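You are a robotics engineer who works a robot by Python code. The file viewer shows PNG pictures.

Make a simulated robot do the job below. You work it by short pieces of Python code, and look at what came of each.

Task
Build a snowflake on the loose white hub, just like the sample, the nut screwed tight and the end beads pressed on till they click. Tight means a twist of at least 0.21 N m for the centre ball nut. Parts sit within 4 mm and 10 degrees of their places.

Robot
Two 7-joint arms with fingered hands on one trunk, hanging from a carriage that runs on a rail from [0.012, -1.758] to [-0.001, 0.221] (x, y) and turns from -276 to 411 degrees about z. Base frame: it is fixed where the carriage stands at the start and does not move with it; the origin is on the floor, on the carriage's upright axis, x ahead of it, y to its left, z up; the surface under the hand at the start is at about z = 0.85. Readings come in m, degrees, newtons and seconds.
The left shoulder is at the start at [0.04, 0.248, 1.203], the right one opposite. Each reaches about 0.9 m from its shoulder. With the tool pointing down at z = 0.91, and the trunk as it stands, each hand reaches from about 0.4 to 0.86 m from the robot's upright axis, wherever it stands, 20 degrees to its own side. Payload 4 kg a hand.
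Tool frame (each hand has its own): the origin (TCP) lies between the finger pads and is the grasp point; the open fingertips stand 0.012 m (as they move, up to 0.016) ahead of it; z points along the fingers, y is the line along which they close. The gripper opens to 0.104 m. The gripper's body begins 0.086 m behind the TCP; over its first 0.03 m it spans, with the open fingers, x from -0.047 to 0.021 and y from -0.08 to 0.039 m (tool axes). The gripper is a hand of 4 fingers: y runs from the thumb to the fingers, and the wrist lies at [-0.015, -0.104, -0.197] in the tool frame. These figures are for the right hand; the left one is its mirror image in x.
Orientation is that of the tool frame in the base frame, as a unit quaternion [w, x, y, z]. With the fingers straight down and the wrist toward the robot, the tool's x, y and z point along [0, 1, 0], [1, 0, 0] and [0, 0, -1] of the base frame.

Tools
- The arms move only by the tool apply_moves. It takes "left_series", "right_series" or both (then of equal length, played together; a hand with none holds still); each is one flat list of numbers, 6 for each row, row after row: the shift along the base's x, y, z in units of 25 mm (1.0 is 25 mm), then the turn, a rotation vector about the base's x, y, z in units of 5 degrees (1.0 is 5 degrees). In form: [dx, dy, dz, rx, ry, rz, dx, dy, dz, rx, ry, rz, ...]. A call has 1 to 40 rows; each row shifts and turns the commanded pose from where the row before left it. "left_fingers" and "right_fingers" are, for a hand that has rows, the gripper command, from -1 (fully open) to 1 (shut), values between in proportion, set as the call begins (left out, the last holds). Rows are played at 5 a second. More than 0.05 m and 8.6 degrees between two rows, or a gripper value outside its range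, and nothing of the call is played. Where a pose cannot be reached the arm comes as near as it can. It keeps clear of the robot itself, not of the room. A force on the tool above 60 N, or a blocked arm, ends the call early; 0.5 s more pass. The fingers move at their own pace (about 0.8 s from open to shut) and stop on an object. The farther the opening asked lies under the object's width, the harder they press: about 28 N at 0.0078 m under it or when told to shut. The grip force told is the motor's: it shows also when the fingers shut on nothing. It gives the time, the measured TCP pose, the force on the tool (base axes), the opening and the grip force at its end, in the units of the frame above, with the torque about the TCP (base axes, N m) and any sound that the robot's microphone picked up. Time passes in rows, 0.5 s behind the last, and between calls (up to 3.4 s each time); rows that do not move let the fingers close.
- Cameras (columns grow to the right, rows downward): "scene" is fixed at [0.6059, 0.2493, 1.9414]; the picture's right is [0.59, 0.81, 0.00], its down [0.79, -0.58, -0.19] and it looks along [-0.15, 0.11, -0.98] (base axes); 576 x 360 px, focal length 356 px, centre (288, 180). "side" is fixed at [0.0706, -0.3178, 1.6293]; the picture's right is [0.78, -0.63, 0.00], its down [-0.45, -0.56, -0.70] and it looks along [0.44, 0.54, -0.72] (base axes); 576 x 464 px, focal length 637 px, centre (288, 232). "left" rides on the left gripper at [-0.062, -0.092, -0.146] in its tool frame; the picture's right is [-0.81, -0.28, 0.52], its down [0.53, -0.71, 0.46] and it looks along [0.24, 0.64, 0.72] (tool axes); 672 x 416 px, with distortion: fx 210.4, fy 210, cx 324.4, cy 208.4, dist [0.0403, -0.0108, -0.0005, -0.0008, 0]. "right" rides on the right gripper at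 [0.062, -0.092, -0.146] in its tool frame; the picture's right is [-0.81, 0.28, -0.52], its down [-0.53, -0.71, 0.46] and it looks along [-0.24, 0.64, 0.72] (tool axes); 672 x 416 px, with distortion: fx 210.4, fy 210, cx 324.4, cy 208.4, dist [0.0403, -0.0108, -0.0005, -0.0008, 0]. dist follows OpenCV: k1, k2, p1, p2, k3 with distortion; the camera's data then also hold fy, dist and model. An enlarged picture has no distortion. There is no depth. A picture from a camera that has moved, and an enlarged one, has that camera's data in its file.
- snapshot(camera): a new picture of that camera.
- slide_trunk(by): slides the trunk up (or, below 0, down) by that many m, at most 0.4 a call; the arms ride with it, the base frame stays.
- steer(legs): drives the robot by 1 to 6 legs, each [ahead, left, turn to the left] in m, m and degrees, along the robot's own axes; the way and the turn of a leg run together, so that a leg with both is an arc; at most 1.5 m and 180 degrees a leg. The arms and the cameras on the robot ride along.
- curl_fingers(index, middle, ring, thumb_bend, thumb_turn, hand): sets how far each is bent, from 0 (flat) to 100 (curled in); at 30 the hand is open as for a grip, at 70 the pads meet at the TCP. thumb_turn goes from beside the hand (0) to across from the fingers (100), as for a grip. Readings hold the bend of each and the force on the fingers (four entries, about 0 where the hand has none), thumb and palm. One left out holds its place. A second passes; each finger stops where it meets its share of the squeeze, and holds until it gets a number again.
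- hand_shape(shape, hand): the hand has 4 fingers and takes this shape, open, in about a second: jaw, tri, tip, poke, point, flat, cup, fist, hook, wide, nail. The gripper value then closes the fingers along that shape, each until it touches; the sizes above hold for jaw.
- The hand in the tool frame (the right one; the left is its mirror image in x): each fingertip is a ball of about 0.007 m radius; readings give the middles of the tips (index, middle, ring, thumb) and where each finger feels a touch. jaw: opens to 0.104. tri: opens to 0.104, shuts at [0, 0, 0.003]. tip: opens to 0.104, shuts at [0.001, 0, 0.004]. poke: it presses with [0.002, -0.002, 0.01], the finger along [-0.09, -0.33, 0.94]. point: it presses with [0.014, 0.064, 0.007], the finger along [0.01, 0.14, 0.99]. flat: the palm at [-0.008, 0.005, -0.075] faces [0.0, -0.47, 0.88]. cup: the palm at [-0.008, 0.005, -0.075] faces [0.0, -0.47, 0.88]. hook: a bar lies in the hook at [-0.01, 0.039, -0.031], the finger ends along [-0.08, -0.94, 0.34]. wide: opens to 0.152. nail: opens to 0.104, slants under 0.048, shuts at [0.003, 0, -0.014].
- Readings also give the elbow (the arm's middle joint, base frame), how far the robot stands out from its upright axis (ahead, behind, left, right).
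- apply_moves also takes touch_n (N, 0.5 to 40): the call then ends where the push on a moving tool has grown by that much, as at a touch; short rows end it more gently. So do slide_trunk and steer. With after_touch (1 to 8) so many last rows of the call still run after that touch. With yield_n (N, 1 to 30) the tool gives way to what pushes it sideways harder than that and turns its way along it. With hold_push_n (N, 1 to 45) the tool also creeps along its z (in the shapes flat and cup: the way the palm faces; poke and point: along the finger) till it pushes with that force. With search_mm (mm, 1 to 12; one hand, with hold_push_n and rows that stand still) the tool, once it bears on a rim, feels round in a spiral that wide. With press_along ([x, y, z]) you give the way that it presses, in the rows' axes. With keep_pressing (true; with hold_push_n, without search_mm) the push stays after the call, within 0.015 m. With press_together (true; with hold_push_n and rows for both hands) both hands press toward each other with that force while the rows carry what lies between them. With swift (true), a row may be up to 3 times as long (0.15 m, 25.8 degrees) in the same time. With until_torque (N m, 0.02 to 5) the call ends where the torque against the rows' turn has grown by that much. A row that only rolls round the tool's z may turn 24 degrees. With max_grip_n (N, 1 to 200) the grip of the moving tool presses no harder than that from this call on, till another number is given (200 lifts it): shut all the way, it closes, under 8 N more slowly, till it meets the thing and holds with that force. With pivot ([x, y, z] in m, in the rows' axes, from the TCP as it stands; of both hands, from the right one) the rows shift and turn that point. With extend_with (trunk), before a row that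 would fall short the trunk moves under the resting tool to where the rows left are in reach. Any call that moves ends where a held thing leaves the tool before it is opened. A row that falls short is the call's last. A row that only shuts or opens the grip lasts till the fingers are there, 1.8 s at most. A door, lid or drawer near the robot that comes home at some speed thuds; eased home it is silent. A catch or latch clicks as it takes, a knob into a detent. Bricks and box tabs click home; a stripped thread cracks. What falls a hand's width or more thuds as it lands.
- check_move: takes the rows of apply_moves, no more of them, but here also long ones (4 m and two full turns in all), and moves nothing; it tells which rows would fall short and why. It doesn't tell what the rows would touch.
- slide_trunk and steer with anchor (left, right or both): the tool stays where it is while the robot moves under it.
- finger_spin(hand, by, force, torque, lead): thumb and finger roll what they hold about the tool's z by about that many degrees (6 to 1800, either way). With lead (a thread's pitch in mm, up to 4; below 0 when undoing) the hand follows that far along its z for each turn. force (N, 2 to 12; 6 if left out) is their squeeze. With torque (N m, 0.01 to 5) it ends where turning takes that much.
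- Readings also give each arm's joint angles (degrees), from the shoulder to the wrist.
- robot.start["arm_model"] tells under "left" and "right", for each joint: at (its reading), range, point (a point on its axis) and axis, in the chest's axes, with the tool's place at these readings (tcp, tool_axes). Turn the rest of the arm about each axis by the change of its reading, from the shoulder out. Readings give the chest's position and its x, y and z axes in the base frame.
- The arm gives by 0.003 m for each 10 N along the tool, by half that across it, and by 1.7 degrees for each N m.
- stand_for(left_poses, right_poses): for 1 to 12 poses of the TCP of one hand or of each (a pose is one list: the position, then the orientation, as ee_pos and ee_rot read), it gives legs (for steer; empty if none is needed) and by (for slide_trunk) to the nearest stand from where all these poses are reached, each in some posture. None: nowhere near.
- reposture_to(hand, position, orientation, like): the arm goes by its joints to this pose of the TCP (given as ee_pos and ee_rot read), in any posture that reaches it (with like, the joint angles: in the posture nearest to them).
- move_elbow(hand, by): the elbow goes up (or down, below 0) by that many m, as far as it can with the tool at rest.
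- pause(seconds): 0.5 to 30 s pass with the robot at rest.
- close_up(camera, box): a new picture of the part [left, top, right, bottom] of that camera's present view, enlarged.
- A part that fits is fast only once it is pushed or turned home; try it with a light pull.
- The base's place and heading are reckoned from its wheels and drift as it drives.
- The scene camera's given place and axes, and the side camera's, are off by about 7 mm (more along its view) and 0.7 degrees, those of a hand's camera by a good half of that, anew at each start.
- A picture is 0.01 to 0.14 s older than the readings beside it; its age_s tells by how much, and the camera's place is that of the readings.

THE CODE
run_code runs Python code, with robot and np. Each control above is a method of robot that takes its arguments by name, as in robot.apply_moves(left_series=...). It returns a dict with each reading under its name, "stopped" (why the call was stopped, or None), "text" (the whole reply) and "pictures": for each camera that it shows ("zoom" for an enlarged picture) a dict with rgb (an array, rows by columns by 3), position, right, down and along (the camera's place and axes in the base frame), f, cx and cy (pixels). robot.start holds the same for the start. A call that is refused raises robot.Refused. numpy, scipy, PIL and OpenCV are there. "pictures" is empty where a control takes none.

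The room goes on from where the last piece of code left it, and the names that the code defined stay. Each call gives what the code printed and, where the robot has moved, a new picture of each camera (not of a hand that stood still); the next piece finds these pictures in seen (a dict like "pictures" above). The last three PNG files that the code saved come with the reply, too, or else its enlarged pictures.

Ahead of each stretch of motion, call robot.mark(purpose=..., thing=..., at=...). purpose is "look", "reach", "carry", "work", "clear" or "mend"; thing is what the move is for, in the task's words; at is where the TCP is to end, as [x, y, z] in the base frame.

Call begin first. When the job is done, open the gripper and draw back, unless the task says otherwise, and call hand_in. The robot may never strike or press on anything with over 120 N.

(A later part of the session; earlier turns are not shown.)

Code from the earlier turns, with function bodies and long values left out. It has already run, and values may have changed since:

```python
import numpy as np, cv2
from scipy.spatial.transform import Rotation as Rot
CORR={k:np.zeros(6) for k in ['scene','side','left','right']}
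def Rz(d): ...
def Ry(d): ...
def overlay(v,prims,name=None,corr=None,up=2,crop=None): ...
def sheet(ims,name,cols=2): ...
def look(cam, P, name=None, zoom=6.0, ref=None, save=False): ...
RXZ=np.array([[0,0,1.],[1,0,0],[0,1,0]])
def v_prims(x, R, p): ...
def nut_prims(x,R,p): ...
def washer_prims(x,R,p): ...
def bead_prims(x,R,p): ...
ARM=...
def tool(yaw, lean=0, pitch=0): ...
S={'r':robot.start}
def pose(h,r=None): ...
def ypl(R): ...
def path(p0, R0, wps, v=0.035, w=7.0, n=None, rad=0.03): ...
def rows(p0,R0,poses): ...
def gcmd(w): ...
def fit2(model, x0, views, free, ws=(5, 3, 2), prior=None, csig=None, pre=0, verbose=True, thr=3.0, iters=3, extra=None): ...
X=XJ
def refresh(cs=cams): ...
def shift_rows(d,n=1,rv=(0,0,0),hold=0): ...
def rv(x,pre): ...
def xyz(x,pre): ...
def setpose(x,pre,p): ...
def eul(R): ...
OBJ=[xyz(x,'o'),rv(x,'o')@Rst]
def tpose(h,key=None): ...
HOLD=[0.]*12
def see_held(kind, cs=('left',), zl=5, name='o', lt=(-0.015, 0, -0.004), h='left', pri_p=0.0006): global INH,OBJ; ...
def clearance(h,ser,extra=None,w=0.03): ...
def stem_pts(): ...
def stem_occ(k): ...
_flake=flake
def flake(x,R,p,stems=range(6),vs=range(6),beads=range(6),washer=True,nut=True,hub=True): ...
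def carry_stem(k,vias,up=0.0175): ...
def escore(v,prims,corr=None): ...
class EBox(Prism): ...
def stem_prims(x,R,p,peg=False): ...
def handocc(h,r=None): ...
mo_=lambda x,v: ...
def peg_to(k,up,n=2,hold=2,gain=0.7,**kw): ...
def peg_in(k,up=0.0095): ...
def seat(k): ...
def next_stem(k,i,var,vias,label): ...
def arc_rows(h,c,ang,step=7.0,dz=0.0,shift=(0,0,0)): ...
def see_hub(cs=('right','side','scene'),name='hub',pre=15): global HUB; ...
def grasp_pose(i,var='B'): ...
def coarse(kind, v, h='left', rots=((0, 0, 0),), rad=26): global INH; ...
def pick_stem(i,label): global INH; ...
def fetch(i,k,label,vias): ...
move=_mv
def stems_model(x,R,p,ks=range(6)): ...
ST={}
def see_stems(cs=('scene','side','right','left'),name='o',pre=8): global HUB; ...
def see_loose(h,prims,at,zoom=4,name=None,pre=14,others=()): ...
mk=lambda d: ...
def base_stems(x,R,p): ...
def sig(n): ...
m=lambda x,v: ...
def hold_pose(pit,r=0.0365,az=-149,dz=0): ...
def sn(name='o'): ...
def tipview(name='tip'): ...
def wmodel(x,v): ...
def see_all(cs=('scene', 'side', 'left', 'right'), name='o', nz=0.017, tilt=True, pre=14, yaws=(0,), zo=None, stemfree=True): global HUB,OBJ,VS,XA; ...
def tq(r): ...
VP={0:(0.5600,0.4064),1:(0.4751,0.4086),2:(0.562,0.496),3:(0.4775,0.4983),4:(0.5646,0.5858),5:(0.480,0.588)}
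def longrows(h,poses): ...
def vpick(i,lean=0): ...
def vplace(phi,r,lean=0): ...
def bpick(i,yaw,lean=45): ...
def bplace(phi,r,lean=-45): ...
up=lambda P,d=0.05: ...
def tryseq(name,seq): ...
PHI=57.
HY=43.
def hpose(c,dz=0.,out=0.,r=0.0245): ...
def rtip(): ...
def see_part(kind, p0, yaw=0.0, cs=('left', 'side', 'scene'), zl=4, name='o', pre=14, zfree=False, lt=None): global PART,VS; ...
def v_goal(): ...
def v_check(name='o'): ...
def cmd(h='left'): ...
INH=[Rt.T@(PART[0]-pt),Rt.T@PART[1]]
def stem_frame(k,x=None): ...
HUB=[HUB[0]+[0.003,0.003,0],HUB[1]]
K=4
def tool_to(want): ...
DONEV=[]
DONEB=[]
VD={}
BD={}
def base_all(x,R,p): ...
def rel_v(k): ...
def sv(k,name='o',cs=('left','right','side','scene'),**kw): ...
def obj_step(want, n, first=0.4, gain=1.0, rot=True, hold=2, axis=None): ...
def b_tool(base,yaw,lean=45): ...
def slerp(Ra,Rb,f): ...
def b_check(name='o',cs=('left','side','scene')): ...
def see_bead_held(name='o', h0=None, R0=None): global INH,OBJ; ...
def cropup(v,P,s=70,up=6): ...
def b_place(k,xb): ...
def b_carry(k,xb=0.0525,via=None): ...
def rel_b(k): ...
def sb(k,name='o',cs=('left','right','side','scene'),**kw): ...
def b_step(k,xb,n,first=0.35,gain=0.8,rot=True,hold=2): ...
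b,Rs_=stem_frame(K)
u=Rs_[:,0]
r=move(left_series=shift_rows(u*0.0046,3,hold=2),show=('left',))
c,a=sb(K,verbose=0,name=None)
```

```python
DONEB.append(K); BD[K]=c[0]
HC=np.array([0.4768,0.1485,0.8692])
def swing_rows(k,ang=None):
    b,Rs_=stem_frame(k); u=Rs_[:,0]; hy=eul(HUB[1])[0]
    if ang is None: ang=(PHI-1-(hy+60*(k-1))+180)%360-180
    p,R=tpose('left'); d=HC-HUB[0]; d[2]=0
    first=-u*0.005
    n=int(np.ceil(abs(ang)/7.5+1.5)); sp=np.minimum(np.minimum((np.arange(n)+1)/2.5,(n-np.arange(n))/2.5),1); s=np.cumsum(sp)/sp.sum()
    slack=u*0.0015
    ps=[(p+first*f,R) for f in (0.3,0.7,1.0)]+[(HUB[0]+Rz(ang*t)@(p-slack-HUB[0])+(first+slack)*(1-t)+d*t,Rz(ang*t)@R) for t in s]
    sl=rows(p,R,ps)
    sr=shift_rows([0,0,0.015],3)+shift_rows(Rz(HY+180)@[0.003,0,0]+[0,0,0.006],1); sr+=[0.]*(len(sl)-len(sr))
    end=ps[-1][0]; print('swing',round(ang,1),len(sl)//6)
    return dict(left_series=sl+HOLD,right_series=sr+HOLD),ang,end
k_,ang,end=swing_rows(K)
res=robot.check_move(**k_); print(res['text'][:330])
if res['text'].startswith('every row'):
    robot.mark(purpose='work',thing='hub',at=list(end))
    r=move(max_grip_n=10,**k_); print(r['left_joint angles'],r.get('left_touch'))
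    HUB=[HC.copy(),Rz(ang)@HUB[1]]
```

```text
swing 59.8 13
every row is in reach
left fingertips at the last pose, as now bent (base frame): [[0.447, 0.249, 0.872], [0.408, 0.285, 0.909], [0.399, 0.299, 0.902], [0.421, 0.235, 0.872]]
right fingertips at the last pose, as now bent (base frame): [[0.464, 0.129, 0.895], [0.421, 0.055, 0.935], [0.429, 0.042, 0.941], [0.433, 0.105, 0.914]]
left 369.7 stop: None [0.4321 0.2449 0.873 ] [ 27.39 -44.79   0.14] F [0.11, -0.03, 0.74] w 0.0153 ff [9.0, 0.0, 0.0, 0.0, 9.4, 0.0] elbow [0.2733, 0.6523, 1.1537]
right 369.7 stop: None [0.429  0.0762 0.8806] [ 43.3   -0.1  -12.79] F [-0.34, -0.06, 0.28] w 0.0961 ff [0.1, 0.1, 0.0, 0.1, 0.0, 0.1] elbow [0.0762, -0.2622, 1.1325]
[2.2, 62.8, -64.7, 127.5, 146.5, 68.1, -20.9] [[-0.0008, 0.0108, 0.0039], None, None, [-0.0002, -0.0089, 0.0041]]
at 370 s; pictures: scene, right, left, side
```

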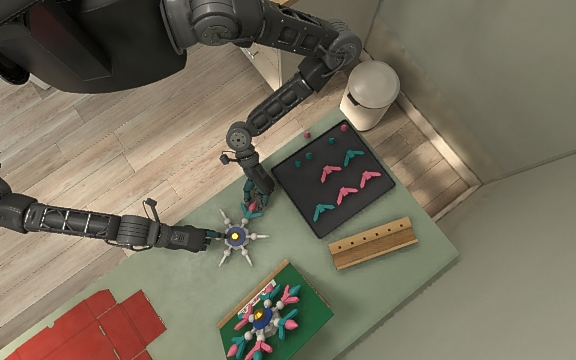

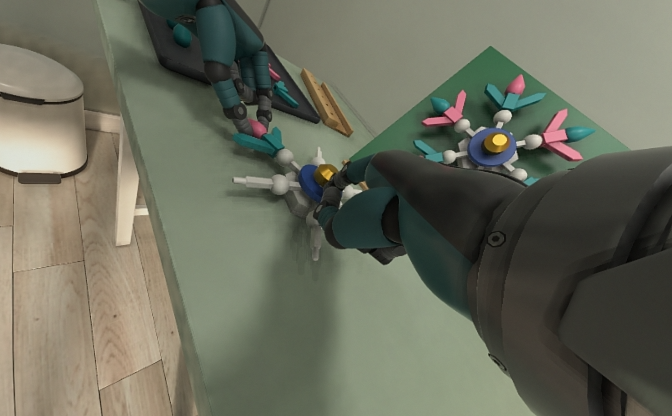

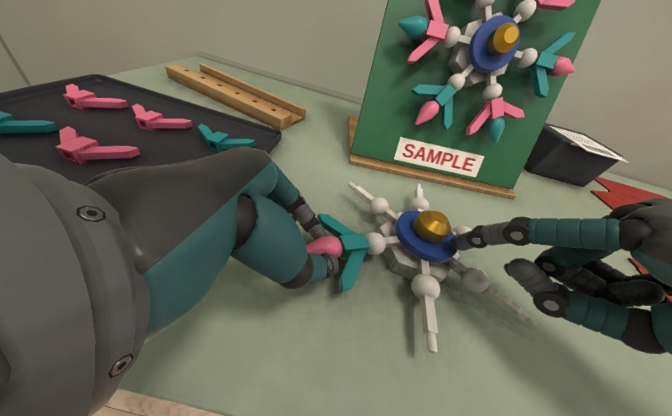

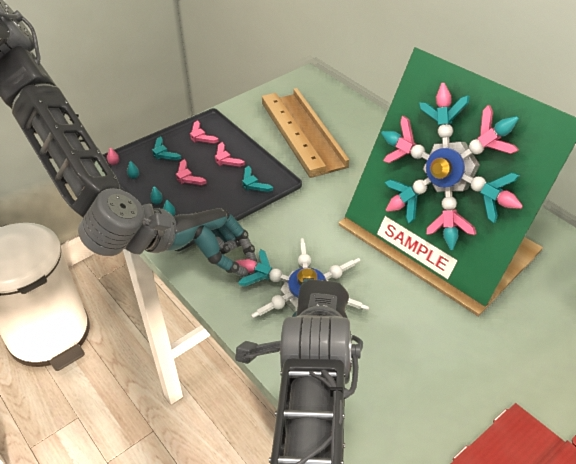

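```python
def see_fl(cs=('scene','side','right'),name='o',pre=12,yaws=(0,),parts=False,tilt=False,quiet=False):
    global HUB,XA,VS
    refresh(cs); VS=[look(c,HUB[0],zoom=3.8 if c in('scene','side') else 2.6) for c in cs]; occ=handocc('left')+handocc('right'); cs_={}
    for v in VS:
        v['grp']='t'+v['cam']; CORR.pop(v['grp'],None); cs_[v['grp']]=np.array([.0008]*3+[.003]*3) if v['cam'] in('left','right') else np.array([.00015]*3+[.0001]*3)
    H0=Rz(eul(HUB[1])[0]); m=lambda x,v: base_all(x,rv(x,'h')@H0,xyz(x,'h'))+occ
    x=dict(X); x.update(ST); x['_stfree']=1; setpose(x,'h',[HUB[0][0],HUB[0][1],0.8692])
    for k in DONEV: x['vd%d'%k]=VD[k]
    for k in DONEB: x['bd%d'%k]=BD[k]
    best=None
    for a in yaws:
        y=dict(x); y['ah3']=float(a)
        y,c_=fit2(m,y,VS,['hx','hy','ah3'],ws=(10,6,3),pre=pre,csig=cs_,verbose=0)
        old=dict(CORR); CORR.update(c_); s=sum(escore(v,m(y,v))[0] for v in VS) if len(yaws)>1 else 0; CORR.clear(); CORR.update(old)
        if best is None or s>best[0]: best=(s,y,c_)
    _,x,c_=best; CORR.update(c_)
    fr=['hx','hy','ah3']+list(ST)+(['vd%d'%k for k in DONEV]+['bd%d'%k for k in DONEB] if parts else [])+(['hz','ah1','ah2'] if tilt else [])
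    pri={k:(0.0,0.0004) for k in ST if k[0]=='u'}; pri.update({k:(ST[k],1.5) for k in ST if k[0]=='a'})
    x,c_=fit2(m,x,VS,fr,ws=(5,3,2),csig=cs_,prior=pri,verbose=0); CORR.update(c_)
    HUB=[xyz(x,'h'),rv(x,'h')@H0]; XA=x; ST.update({k:x[k] for k in ST})
    for k in DONEV: VD[k]=x['vd%d'%k]
    for k in DONEB: BD[k]=x['bd%d'%k]
    print('  hub',HUB[0],eul(HUB[1]),'\n  yaw',np.round([x['ay%d'%k] for k in range(6)],1),'droop',np.round([x['ap%d'%k] for k in range(6)],1),'lift',np.round([x['u%d'%k]*1000 for k in range(6)],1))
    if parts: print('  V',{k:round(VD[k]*1000,1) for k in DONEV},'bead',{k:round(BD[k]*1000,1) for k in DONEB})
    if name: sheet([overlay(v,m(x,v),up=1) for v in VS],name)
def to_v(i):
    pv,Rv=vpick(i); p0=cmd(); R0=pose('left')[1]; z=R0[:,2]
    w1=p0-z*0.028+[0,0,0.008]; w3=pv+[0,0,0.035]
    w2=np.r_[(w1[:2]*0.55+w3[:2]*0.45)+[0.015,0],0.935]
    sl=HOLD[:6]+rows(p0,R0,path(p0,R0,[(w1,R0),(w2,slerp(R0,Rv,0.55)),(w3,Rv)],v=0.034,w=8.0,rad=0.02))
    print(len(sl)//6); return sl,pv
sl,pv=to_v(3)
res=robot.check_move(left_series=sl); print(res['text'][:200])
if res['text'].startswith('every row'):
    robot.mark(purpose='reach',thing='pink V branch',at=list(pv))
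    r=move(left_series=sl+HOLD,left_fingers=gcmd(0.0235)); print(r['left_joint angles'])
    see_fl(parts=True,yaws=(0,-3,3)); rtip()
```

```text
14
every row is in reach
left fingertips at the last pose, as now bent (base frame): [[0.5, 0.512, 0.899], [0.492, 0.53, 0.962], [0.502, 0.543, 0.969], [0.478, 0.531, 0.9]]
left 374.1 stop: None [0.4895 0.5227 0.9037] [-40.71   0.01  -0.26] F [0.08, 0.13, -0.01] w 0.0223 ff [0.0, 0.0, 0.0, 0.1, 0.0, 0.1] elbow [0.2316, 0.7143, 1.3762]
[38.7, 108.1, -90.6, 117.2, 105.8, -2.0, -28.5]
  hub [0.4783 0.1493 0.8692] [-125.75    0.      0.  ] 
  yaw [-0.6  0.5 -1.2 -0.3  0.6  1.2] droop [-0.   0.2 -1.1 -1.1 -0.5 -0.4] lift [0. 0. 0. 0. 0. 0.]
  V {4: np.float64(21.6)} bead {4: np.float64(35.5)}
  holder tip r 0.0242 az -127.2 h 0.0261
at 374 s; pictures: scene, left, side, o.png
```

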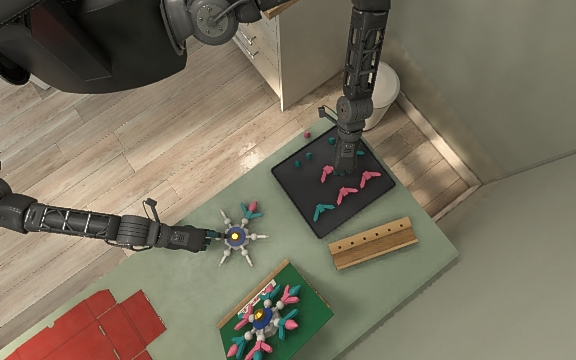

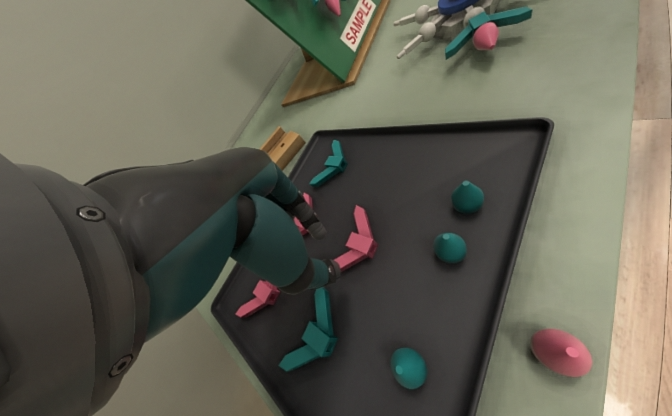

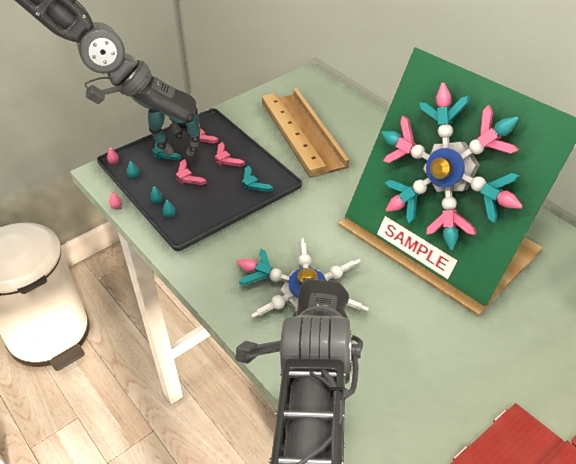

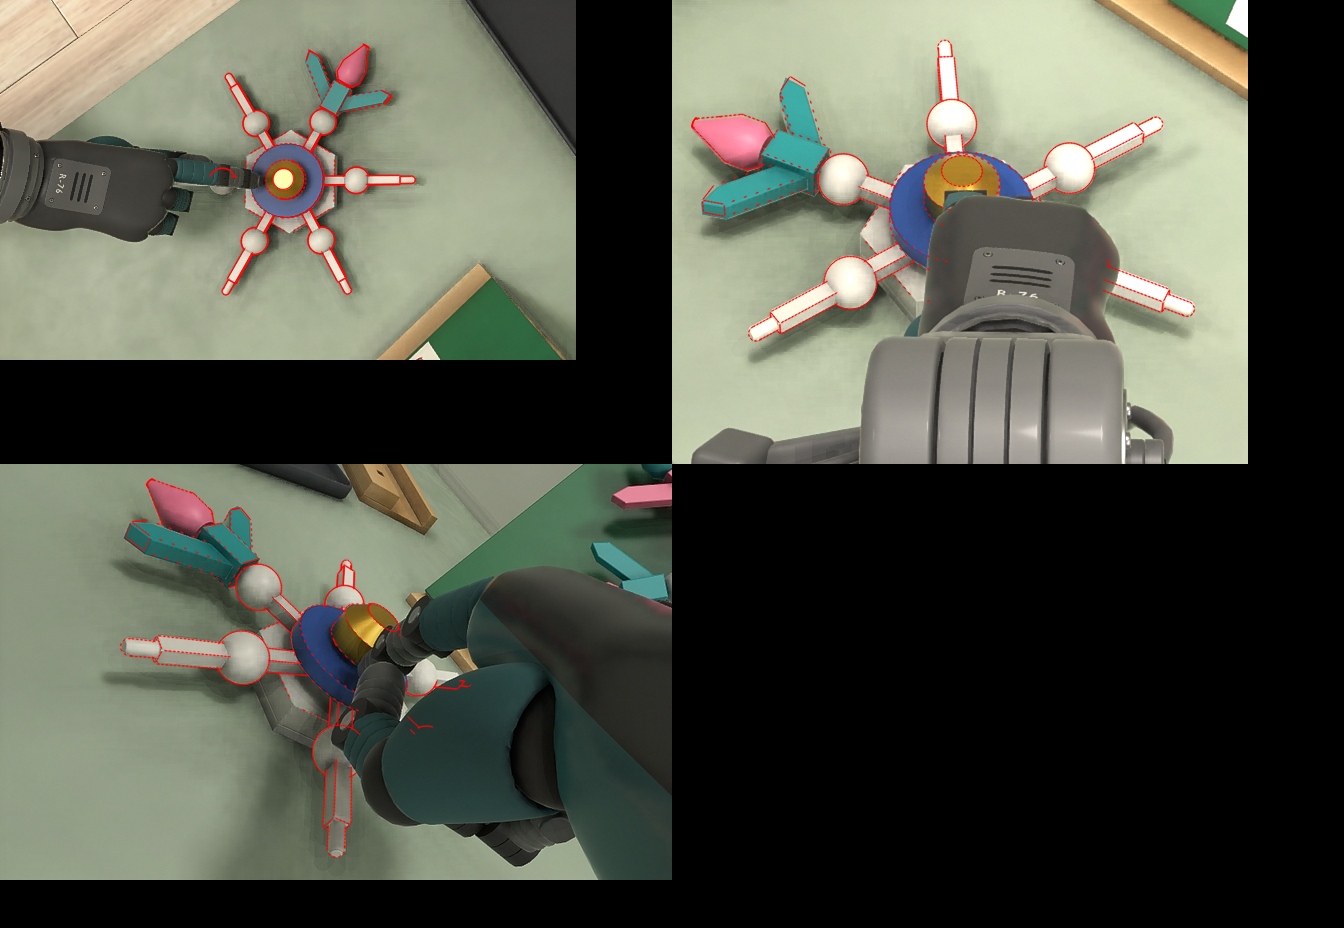

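```python
def base_all(x,R,p):
    if x.get('_stfree'): y=x
    else: y=dict(x); y.update(ST)
    pr=_flake(y,R,p,[],[],[],False,False)[:1]+washer_prims(y,R,p+R@[0.0005,0,0.007])+nut_prims(y,R,p+R@[-0.0002,-0.0001,0.0147])+stems_model(y,R,p)
    for k in range(6):
        if k in DONEV or k in DONEB:
            Rk=R@Rz(60*k); Rs_=Rk@Rz(y['ay%d'%k])@Ry(y['ap%d'%k]); b=p+Rk@[y['dball']+X['pc'],0,0.0035+y['u%d'%k]]-Rs_@[X['pc'],0,0]
            if k in DONEV: pr+=v_prims(y,Rs_,b+Rs_@[y['vd%d'%k] if 'vd%d'%k in y else VD[k],0,0])
            if k in DONEB: pr+=bead_prims(y,Rs_@RXZ,b+Rs_@[y['bd%d'%k] if 'bd%d'%k in y else BD[k],0,0])
    return pr
def press(F=14):
    t=rtip(); goal=HUB[0]+Rz(PHI+180)@[0.0240,0,0]; d=goal-t; d[2]=0
    if np.linalg.norm(d)<0.001: d*=0
    robot.mark(purpose='work',thing='hub',at=list(pose('right')[0]+d+[0,0,-0.008]))
    r=move(right_series=shift_rows(d*0.8,1,hold=6),hold_push_n=F,press_along=[0,0,-1],keep_pressing=True); print(r.get('right_touch'))
    HUB[0]=HUB[0]+Rz(HY)@[0.0035,0,0]
press()
VZ=0.8631
see_part('v',[*VP[3],VZ],-1.36)
print('tpose-cmd',tpose('left')[0]-cmd())
```

```text
holder tip r 0.0242 az -127.2 h 0.0261
right 375.9 stop: None [0.432  0.0787 0.8688] [ 43.36   0.2  -14.67] F [-1.48, -1.54, 9.13] w 0.0 ff [12.5, 0.0, 0.0, 0.1, 0.1, 0.0] elbow [0.073, -0.2609, 1.1223]
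[[0.014, 0.066, 0.002], None, None, None]
 views: le:98/0.19 si:114/0.43 sc:107/0.21
  ox=477.45(0.15), oy=498.28(0.17), ao3=-0.01(0.11)
  part [0.4775 0.4983 0.8631] -1.37 tool err [-0.0006 -0.0013 -0.0003]
tpose-cmd [ 0.0002 -0.0002  0.0009]
at 376 s; pictures: scene, right, side, o.png
```

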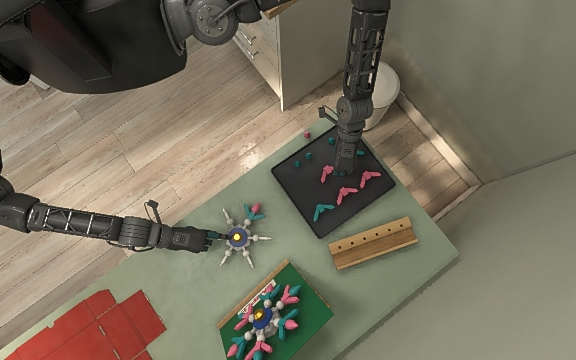

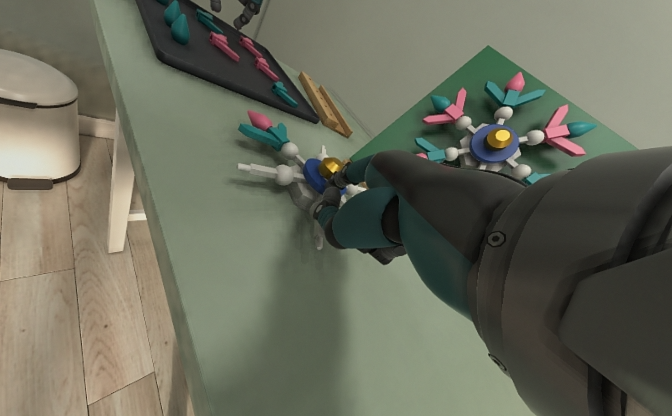

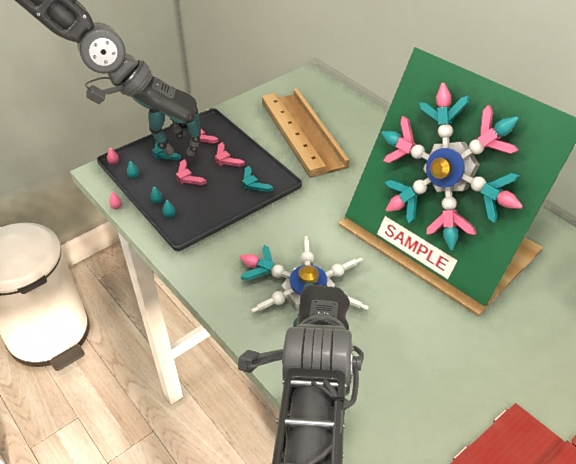

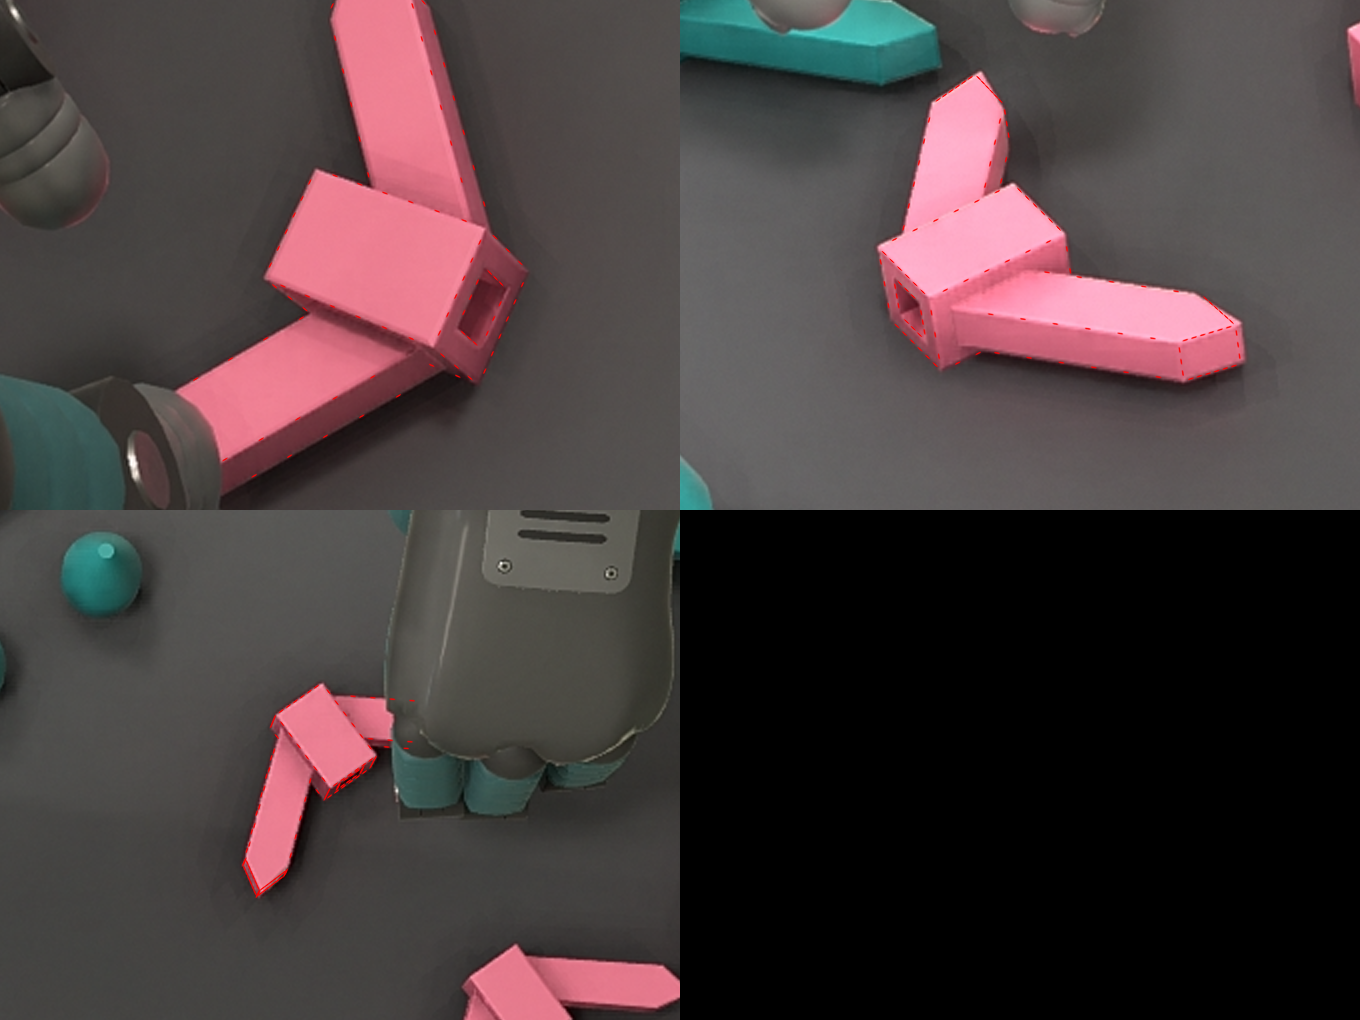

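```python
SG=0.031
WG=np.array([X['w0']+SG*np.cos(np.radians(X['aw'])),SG*np.sin(np.radians(X['aw'])),0])
VT=np.array([-0.0007,0.0002,0.0047])
def v_down(thing):
    Rg=tool(eul(PART[1])[0]+X['aw']-90); pg=PART[0]+PART[1]@WG-Rg@VT
    pt,Rt=tpose('left'); d=pg-(0.3*pt+0.7*cmd()); R=pose('left')[1]
    robot.mark(purpose='reach',thing=thing,at=list(pg))
    sl=rows(pt,R,[(pt+np.r_[d[:2]*min(1,3*f),d[2]*f],Rg) for f in (0.12,0.35,0.62,0.85,0.96,1.0)])
    r=move(left_series=sl+HOLD)
    return v_chk()
def v_chk(name='o'):
    see_part('v',PART[0],eul(PART[1])[0],cs=('left','side','scene'),zl=3.5,name=name)
    pt,Rt=tpose('left'); e=Rt.T@(PART[0]+PART[1]@WG-pt); print('  wing point in tool',np.round(e*1000,1),'tpose-cmd',np.round((pt-cmd())*1000,1)); return e
e=v_down('pink V branch')
```

```text
left 378.2 stop: None [0.4927 0.5237 0.8668] [-40.97   0.21  -0.1 ] F [0.07, 0.03, -0.24] w 0.0223 ff [0.1, 0.0, 0.1, 0.0, 0.1, 0.0] elbow [0.2501, 0.7122, 1.3509]
 views: le:107/0.22 si:114/0.42 sc:101/0.23
  ox=477.41(0.15), oy=498.24(0.17), ao3=0.01(0.11)
  part [0.4774 0.4982 0.8631] -1.36 tool err [ 0.0005 -0.0003 -0.0001]
  wing point in tool [-3.6 -1.9  3.6] tpose-cmd [ 3.5  0.7 -0.9]
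at 378 s; pictures: scene, right, left, side, o.png
```

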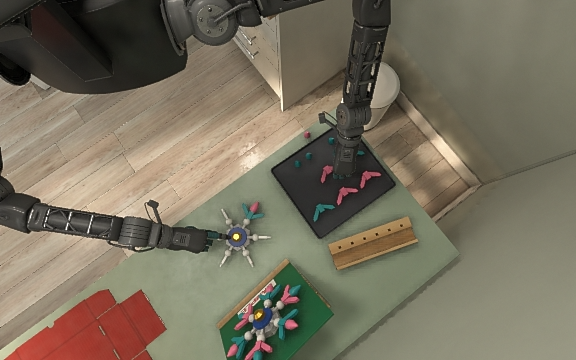

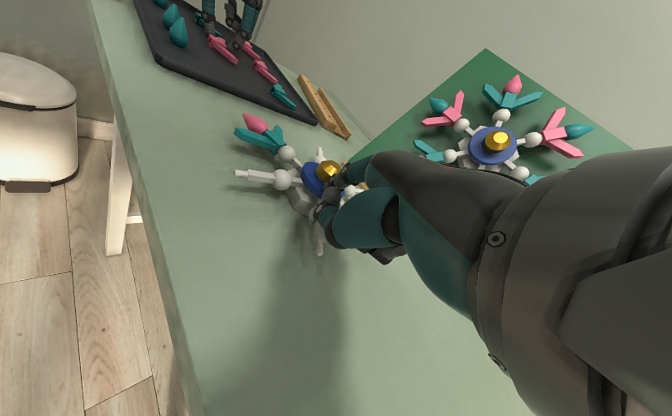

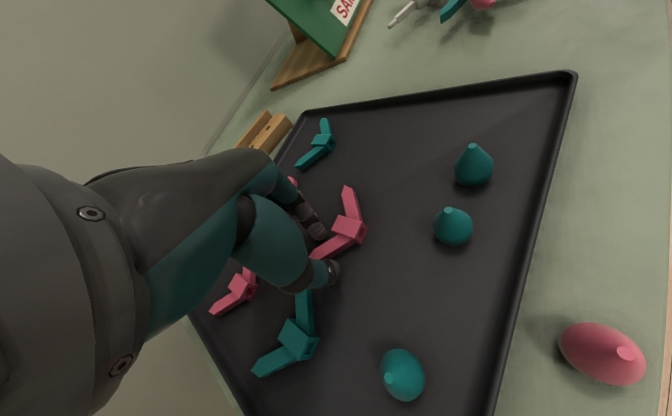

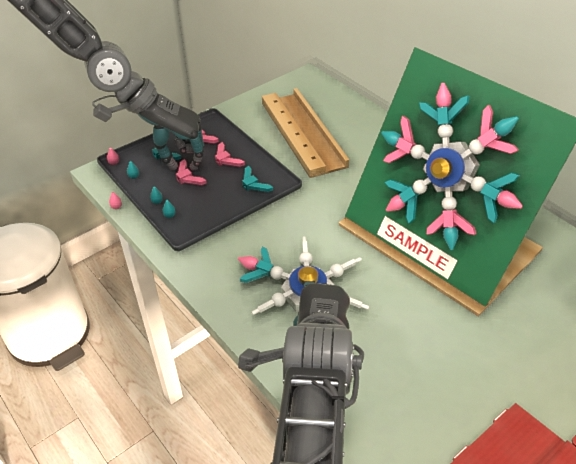

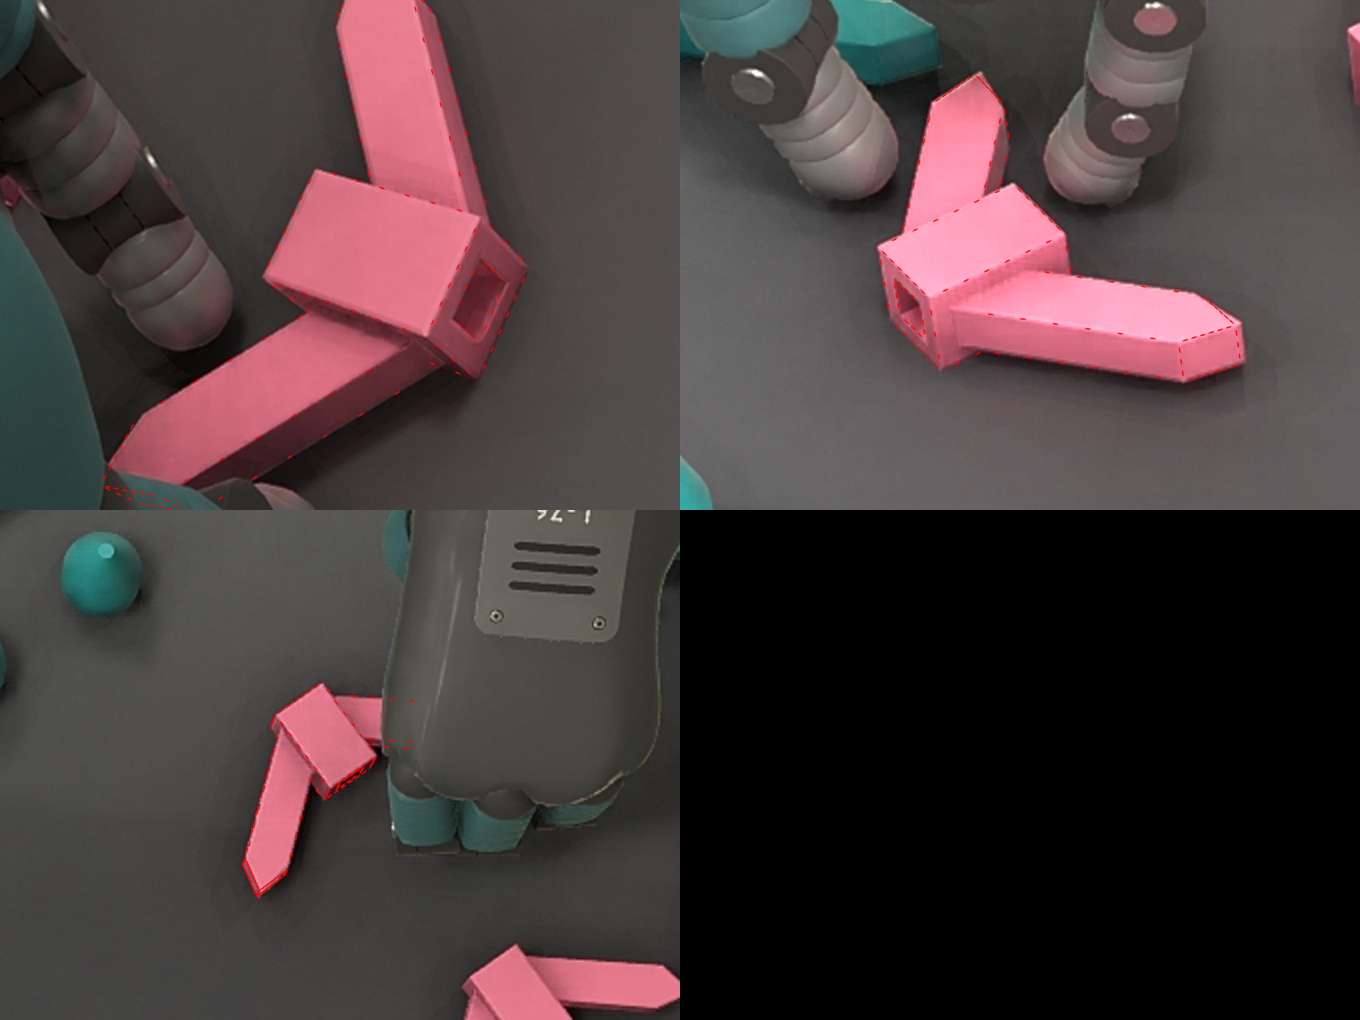

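```python
def v_close():
    global INH
    pt,Rt=tpose('left'); INH=[Rt.T@(PART[0]-pt),Rt.T@PART[1]]
    e=Rt.T@(PART[0]+PART[1]@WG-pt); INH[0][1]-=e[1]*0.8
    r=move(left_series=[0.]*18,left_fingers=1,max_grip_n=10); print(r.get('left_touch'))
    see_held('v',zl=3.5,lt=(0.003,0,0),pri_p=0.0015,name='held')
def v_carry(k):
    b,Rs_=stem_frame(k); u=Rs_[:,0]
    pw,Rw=tool_to([b+u*0.0635,Rs_]); p0=cmd(); R0=pose('left')[1]
    sl=rows(p0,R0,path(p0,R0,[(p0+[0,0,0.038],slerp(R0,Rw,0.05)),(pw+u*0.036+[0,0,0.024],Rw),(pw+u*0.018,Rw),(pw,Rw)],v=0.032,rad=0.012))
    print(len(sl)//6,pw,ypl(Rw)); clearance('left',sl,w=0.01)
    res=robot.check_move(left_series=sl+shift_rows(-u*0.042,2)); print(res['text'].split('\n')[0]); return sl,pw,res['text'].startswith('every row')
v_close()
K=3
see_fl(yaws=(0,-2,2)); rtip()
sl,pw,ok=v_carry(K)
```

```text
left 380.7 stop: None [0.4911 0.5241 0.8676] [-40.97   0.15   0.06] F [0.01, -0.04, 0.04] w 0.0073 ff [9.3, 0.1, 0.0, 0.1, 9.3, 0.0] elbow [0.2503, 0.7121, 1.3511]
[[-0.0007, 0.0042, 0.0039], None, None, [0.0001, -0.0071, 0.0032]]
 views: le:94/0.24
  ox=474.25(0.28), oy=499.08(0.14), oz=863.57(0.45), ao1=0.08(0.34), ao2=0.67(0.33), ao3=-3.69(0.15)
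  held: in tool [-0.0299  0.0037  0.0039] ypr [-5.05  0.85  0.12]
  hub [0.4808 0.1512 0.8692] [-125.38    0.      0.  ] 
  yaw [-0.5  0.6 -1.1  0.   1.7  1.2] droop [-0.3 -0.4 -0.9 -0.5 -0.2 -0.4] lift [-0.2 -0.1 -0.3  0.1 -0.2 -0.1]
  holder tip r 0.0236 az -124.3 h 0.0216
13 [0.5353 0.2736 0.8779] [18.74  0.83 -1.08]
 easel clearance min 0.083 (row 12 of 13); hand body above table 0.045
left hand would fall short: row 7, 8, 9, 10, 11, 12, 14, 15 (row 7: joint 2, 5 at its end (1 is at the shoulder); short by 0.024 m and 6.0 degrees; another posture of the arm reaches the last pose; with extend_with the robot looks for a place from which the rows are in reach)
at 381 s; pictures: scene, right, left, side, held.png, o.png
```

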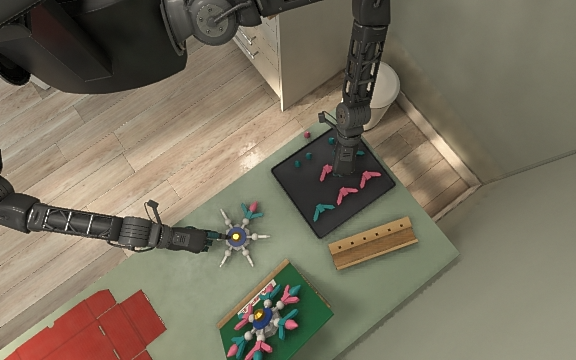

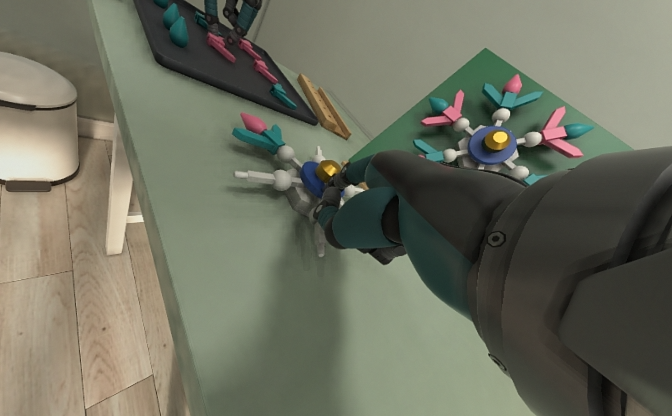

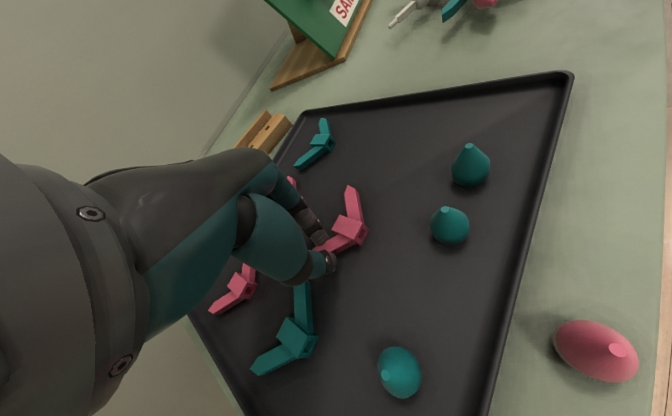

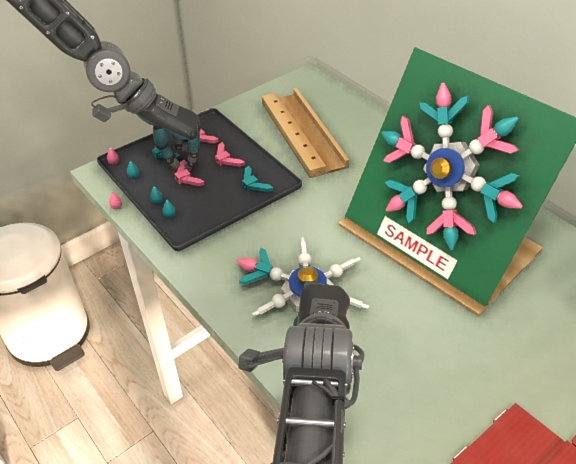

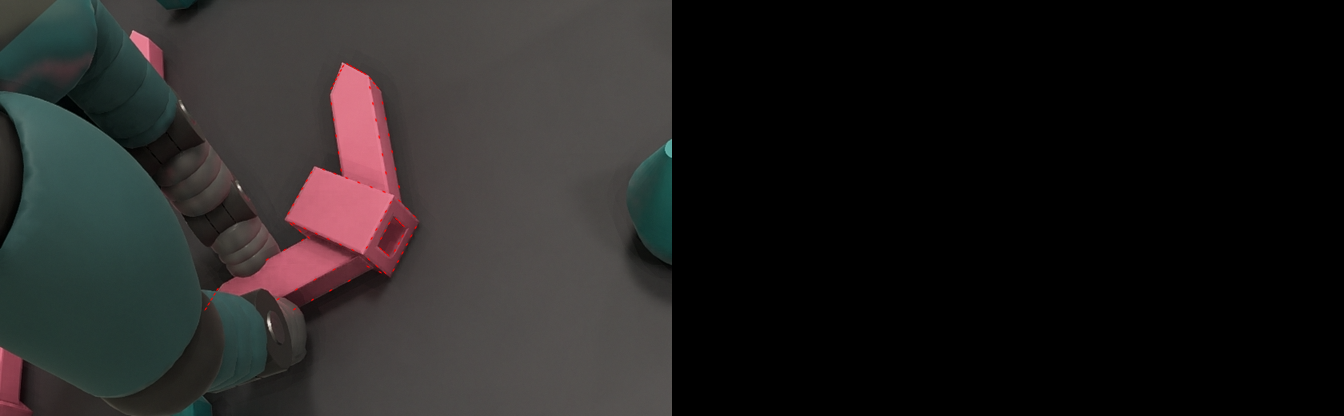

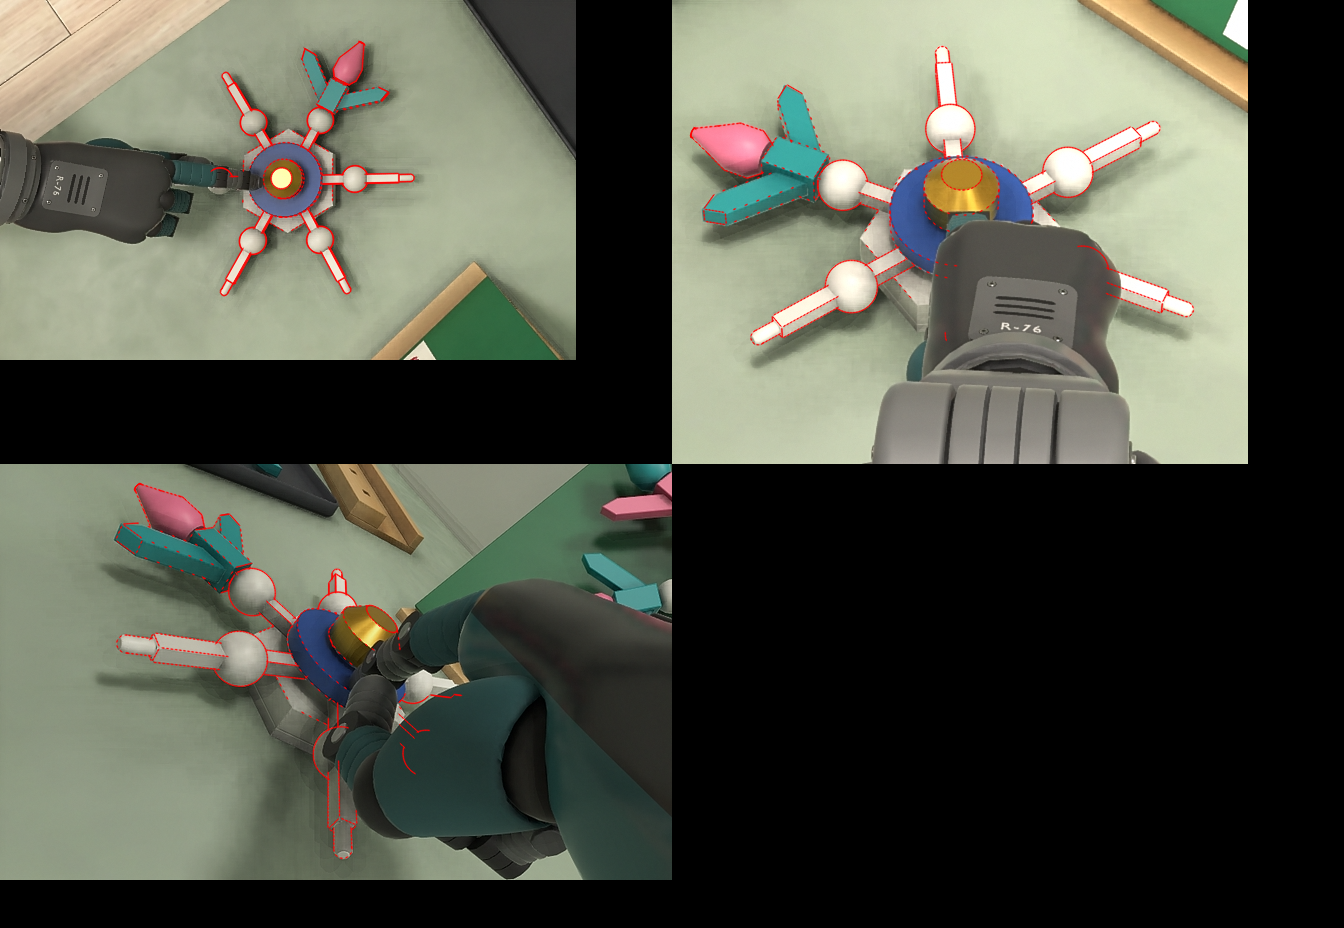

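```python
print(S['r']['left_joint angles'], [np.round(j['range']).tolist() if isinstance(j,dict) else j for j in robot.start['arm_model']['left'].get('joints',[])] if isinstance(robot.start['arm_model']['left'],dict) else '')
print(ARM['left']['rng'])
def v_carry(k,f=0.0,frac=0.5,lean=0,dyaw=0,show=True):
    b,Rs_=stem_frame(k); u=Rs_[:,0]
    pw,Rw=tool_to([b+u*0.0635,Rs_]); p0=cmd(); R0=pose('left')[1]
    w1=p0+[0,0,0.038]; w3=pw+u*0.036+[0,0,0.024]; w2=w1*(1-frac)+w3*frac
    R2=Rz(dyaw)@slerp(R0,Rw,f)@Ry(lean)
    sl=rows(p0,R0,path(p0,R0,[(w1,R0),(w2,R2),(w3,slerp(R2,Rw,0.85)),(pw+u*0.018,Rw),(pw,Rw)],v=0.032,rad=0.012))
    res=robot.check_move(left_series=sl+shift_rows(-u*0.042,2)); ok=res['text'].startswith('every row')
    if show: print(f,frac,lean,dyaw,len(sl)//6,res['text'].split('\n')[0][:130])
    return sl,pw,ok
for f,frac,lean,dyaw in [(0.3,0.5,0,0),(0.15,0.5,0,0),(0,0.5,0,0),(0,0.7,0,0),(0.3,0.5,10,0),(0.3,0.5,-10,0),(0,0.5,10,0),(0,0.5,0,-10)]:
    v_carry(K,f,frac,lean,dyaw)
```

```text
[38.7, 102.6, -93.9, 112.3, 103.0, 0.8, -27.3] []
[[ -66.  170.]
 [ -23.  147.]
 [-147.  147.]
 [   2.  144.]
 [-164.  164.]
 [-115.  115.]
 [-172.  172.]]
0.3 0.5 0 0 13 every row is in reach
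0.15 0.5 0 0 15 every row is in reach
0 0.5 0 0 16 every row is in reach
0 0.7 0 0 17 every row is in reach
0.3 0.5 10 0 13 every row is in reach
0.3 0.5 -10 0 13 every row is in reach
0 0.5 10 0 16 every row is in reach
0 0.5 0 -10 17 every row is in reach
at 381 s; pictures: scene, side
```

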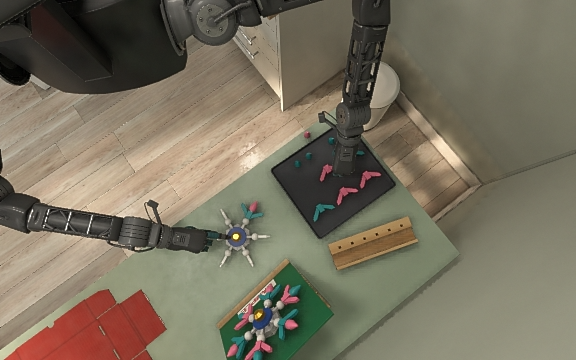

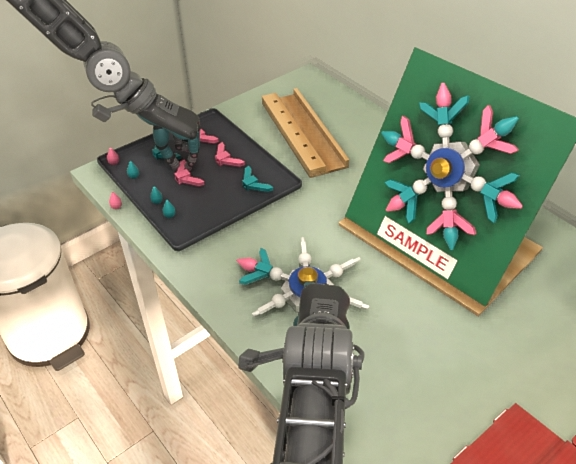

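```python
sl,pw,ok=v_carry(K,0.15,0.5)
robot.mark(purpose='carry',thing='pink V branch',at=list(pw))
r=move(left_series=sl+HOLD); print(r['left_joint angles'])
c,f,e=sv(K,verbose=0)
```

```text
0.15 0.5 0 0 15 every row is in reach
left 385.0 stop: None [0.5361 0.2727 0.8772] [18.66  1.03 -1.24] F [0.15, -0.02, -0.12] w 0.0056 ff [8.6, 0.0, 0.0, 0.0, 8.6, 0.1] elbow [0.4167, 0.5588, 1.2445]
[70.1, 56.2, -110.0, 115.5, 26.6, -82.1, 122.1]
  search -0.6 mm 0.0 deg (score 4.22 vs mean 3.13); hub [0.4814 0.1509 0.8692] [-125.83    0.      0.  ] in tool [-0.0284  0.0047  0.0035]
  V centre [64.8  1.8 -0.4] mouth [52.8  1.6  0. ] ypr [0.93 2.08 1.86] | tpose-cmd [ 0.2 -0.5 -0.8]
at 385 s; pictures: scene, right, left, side, o.png
```

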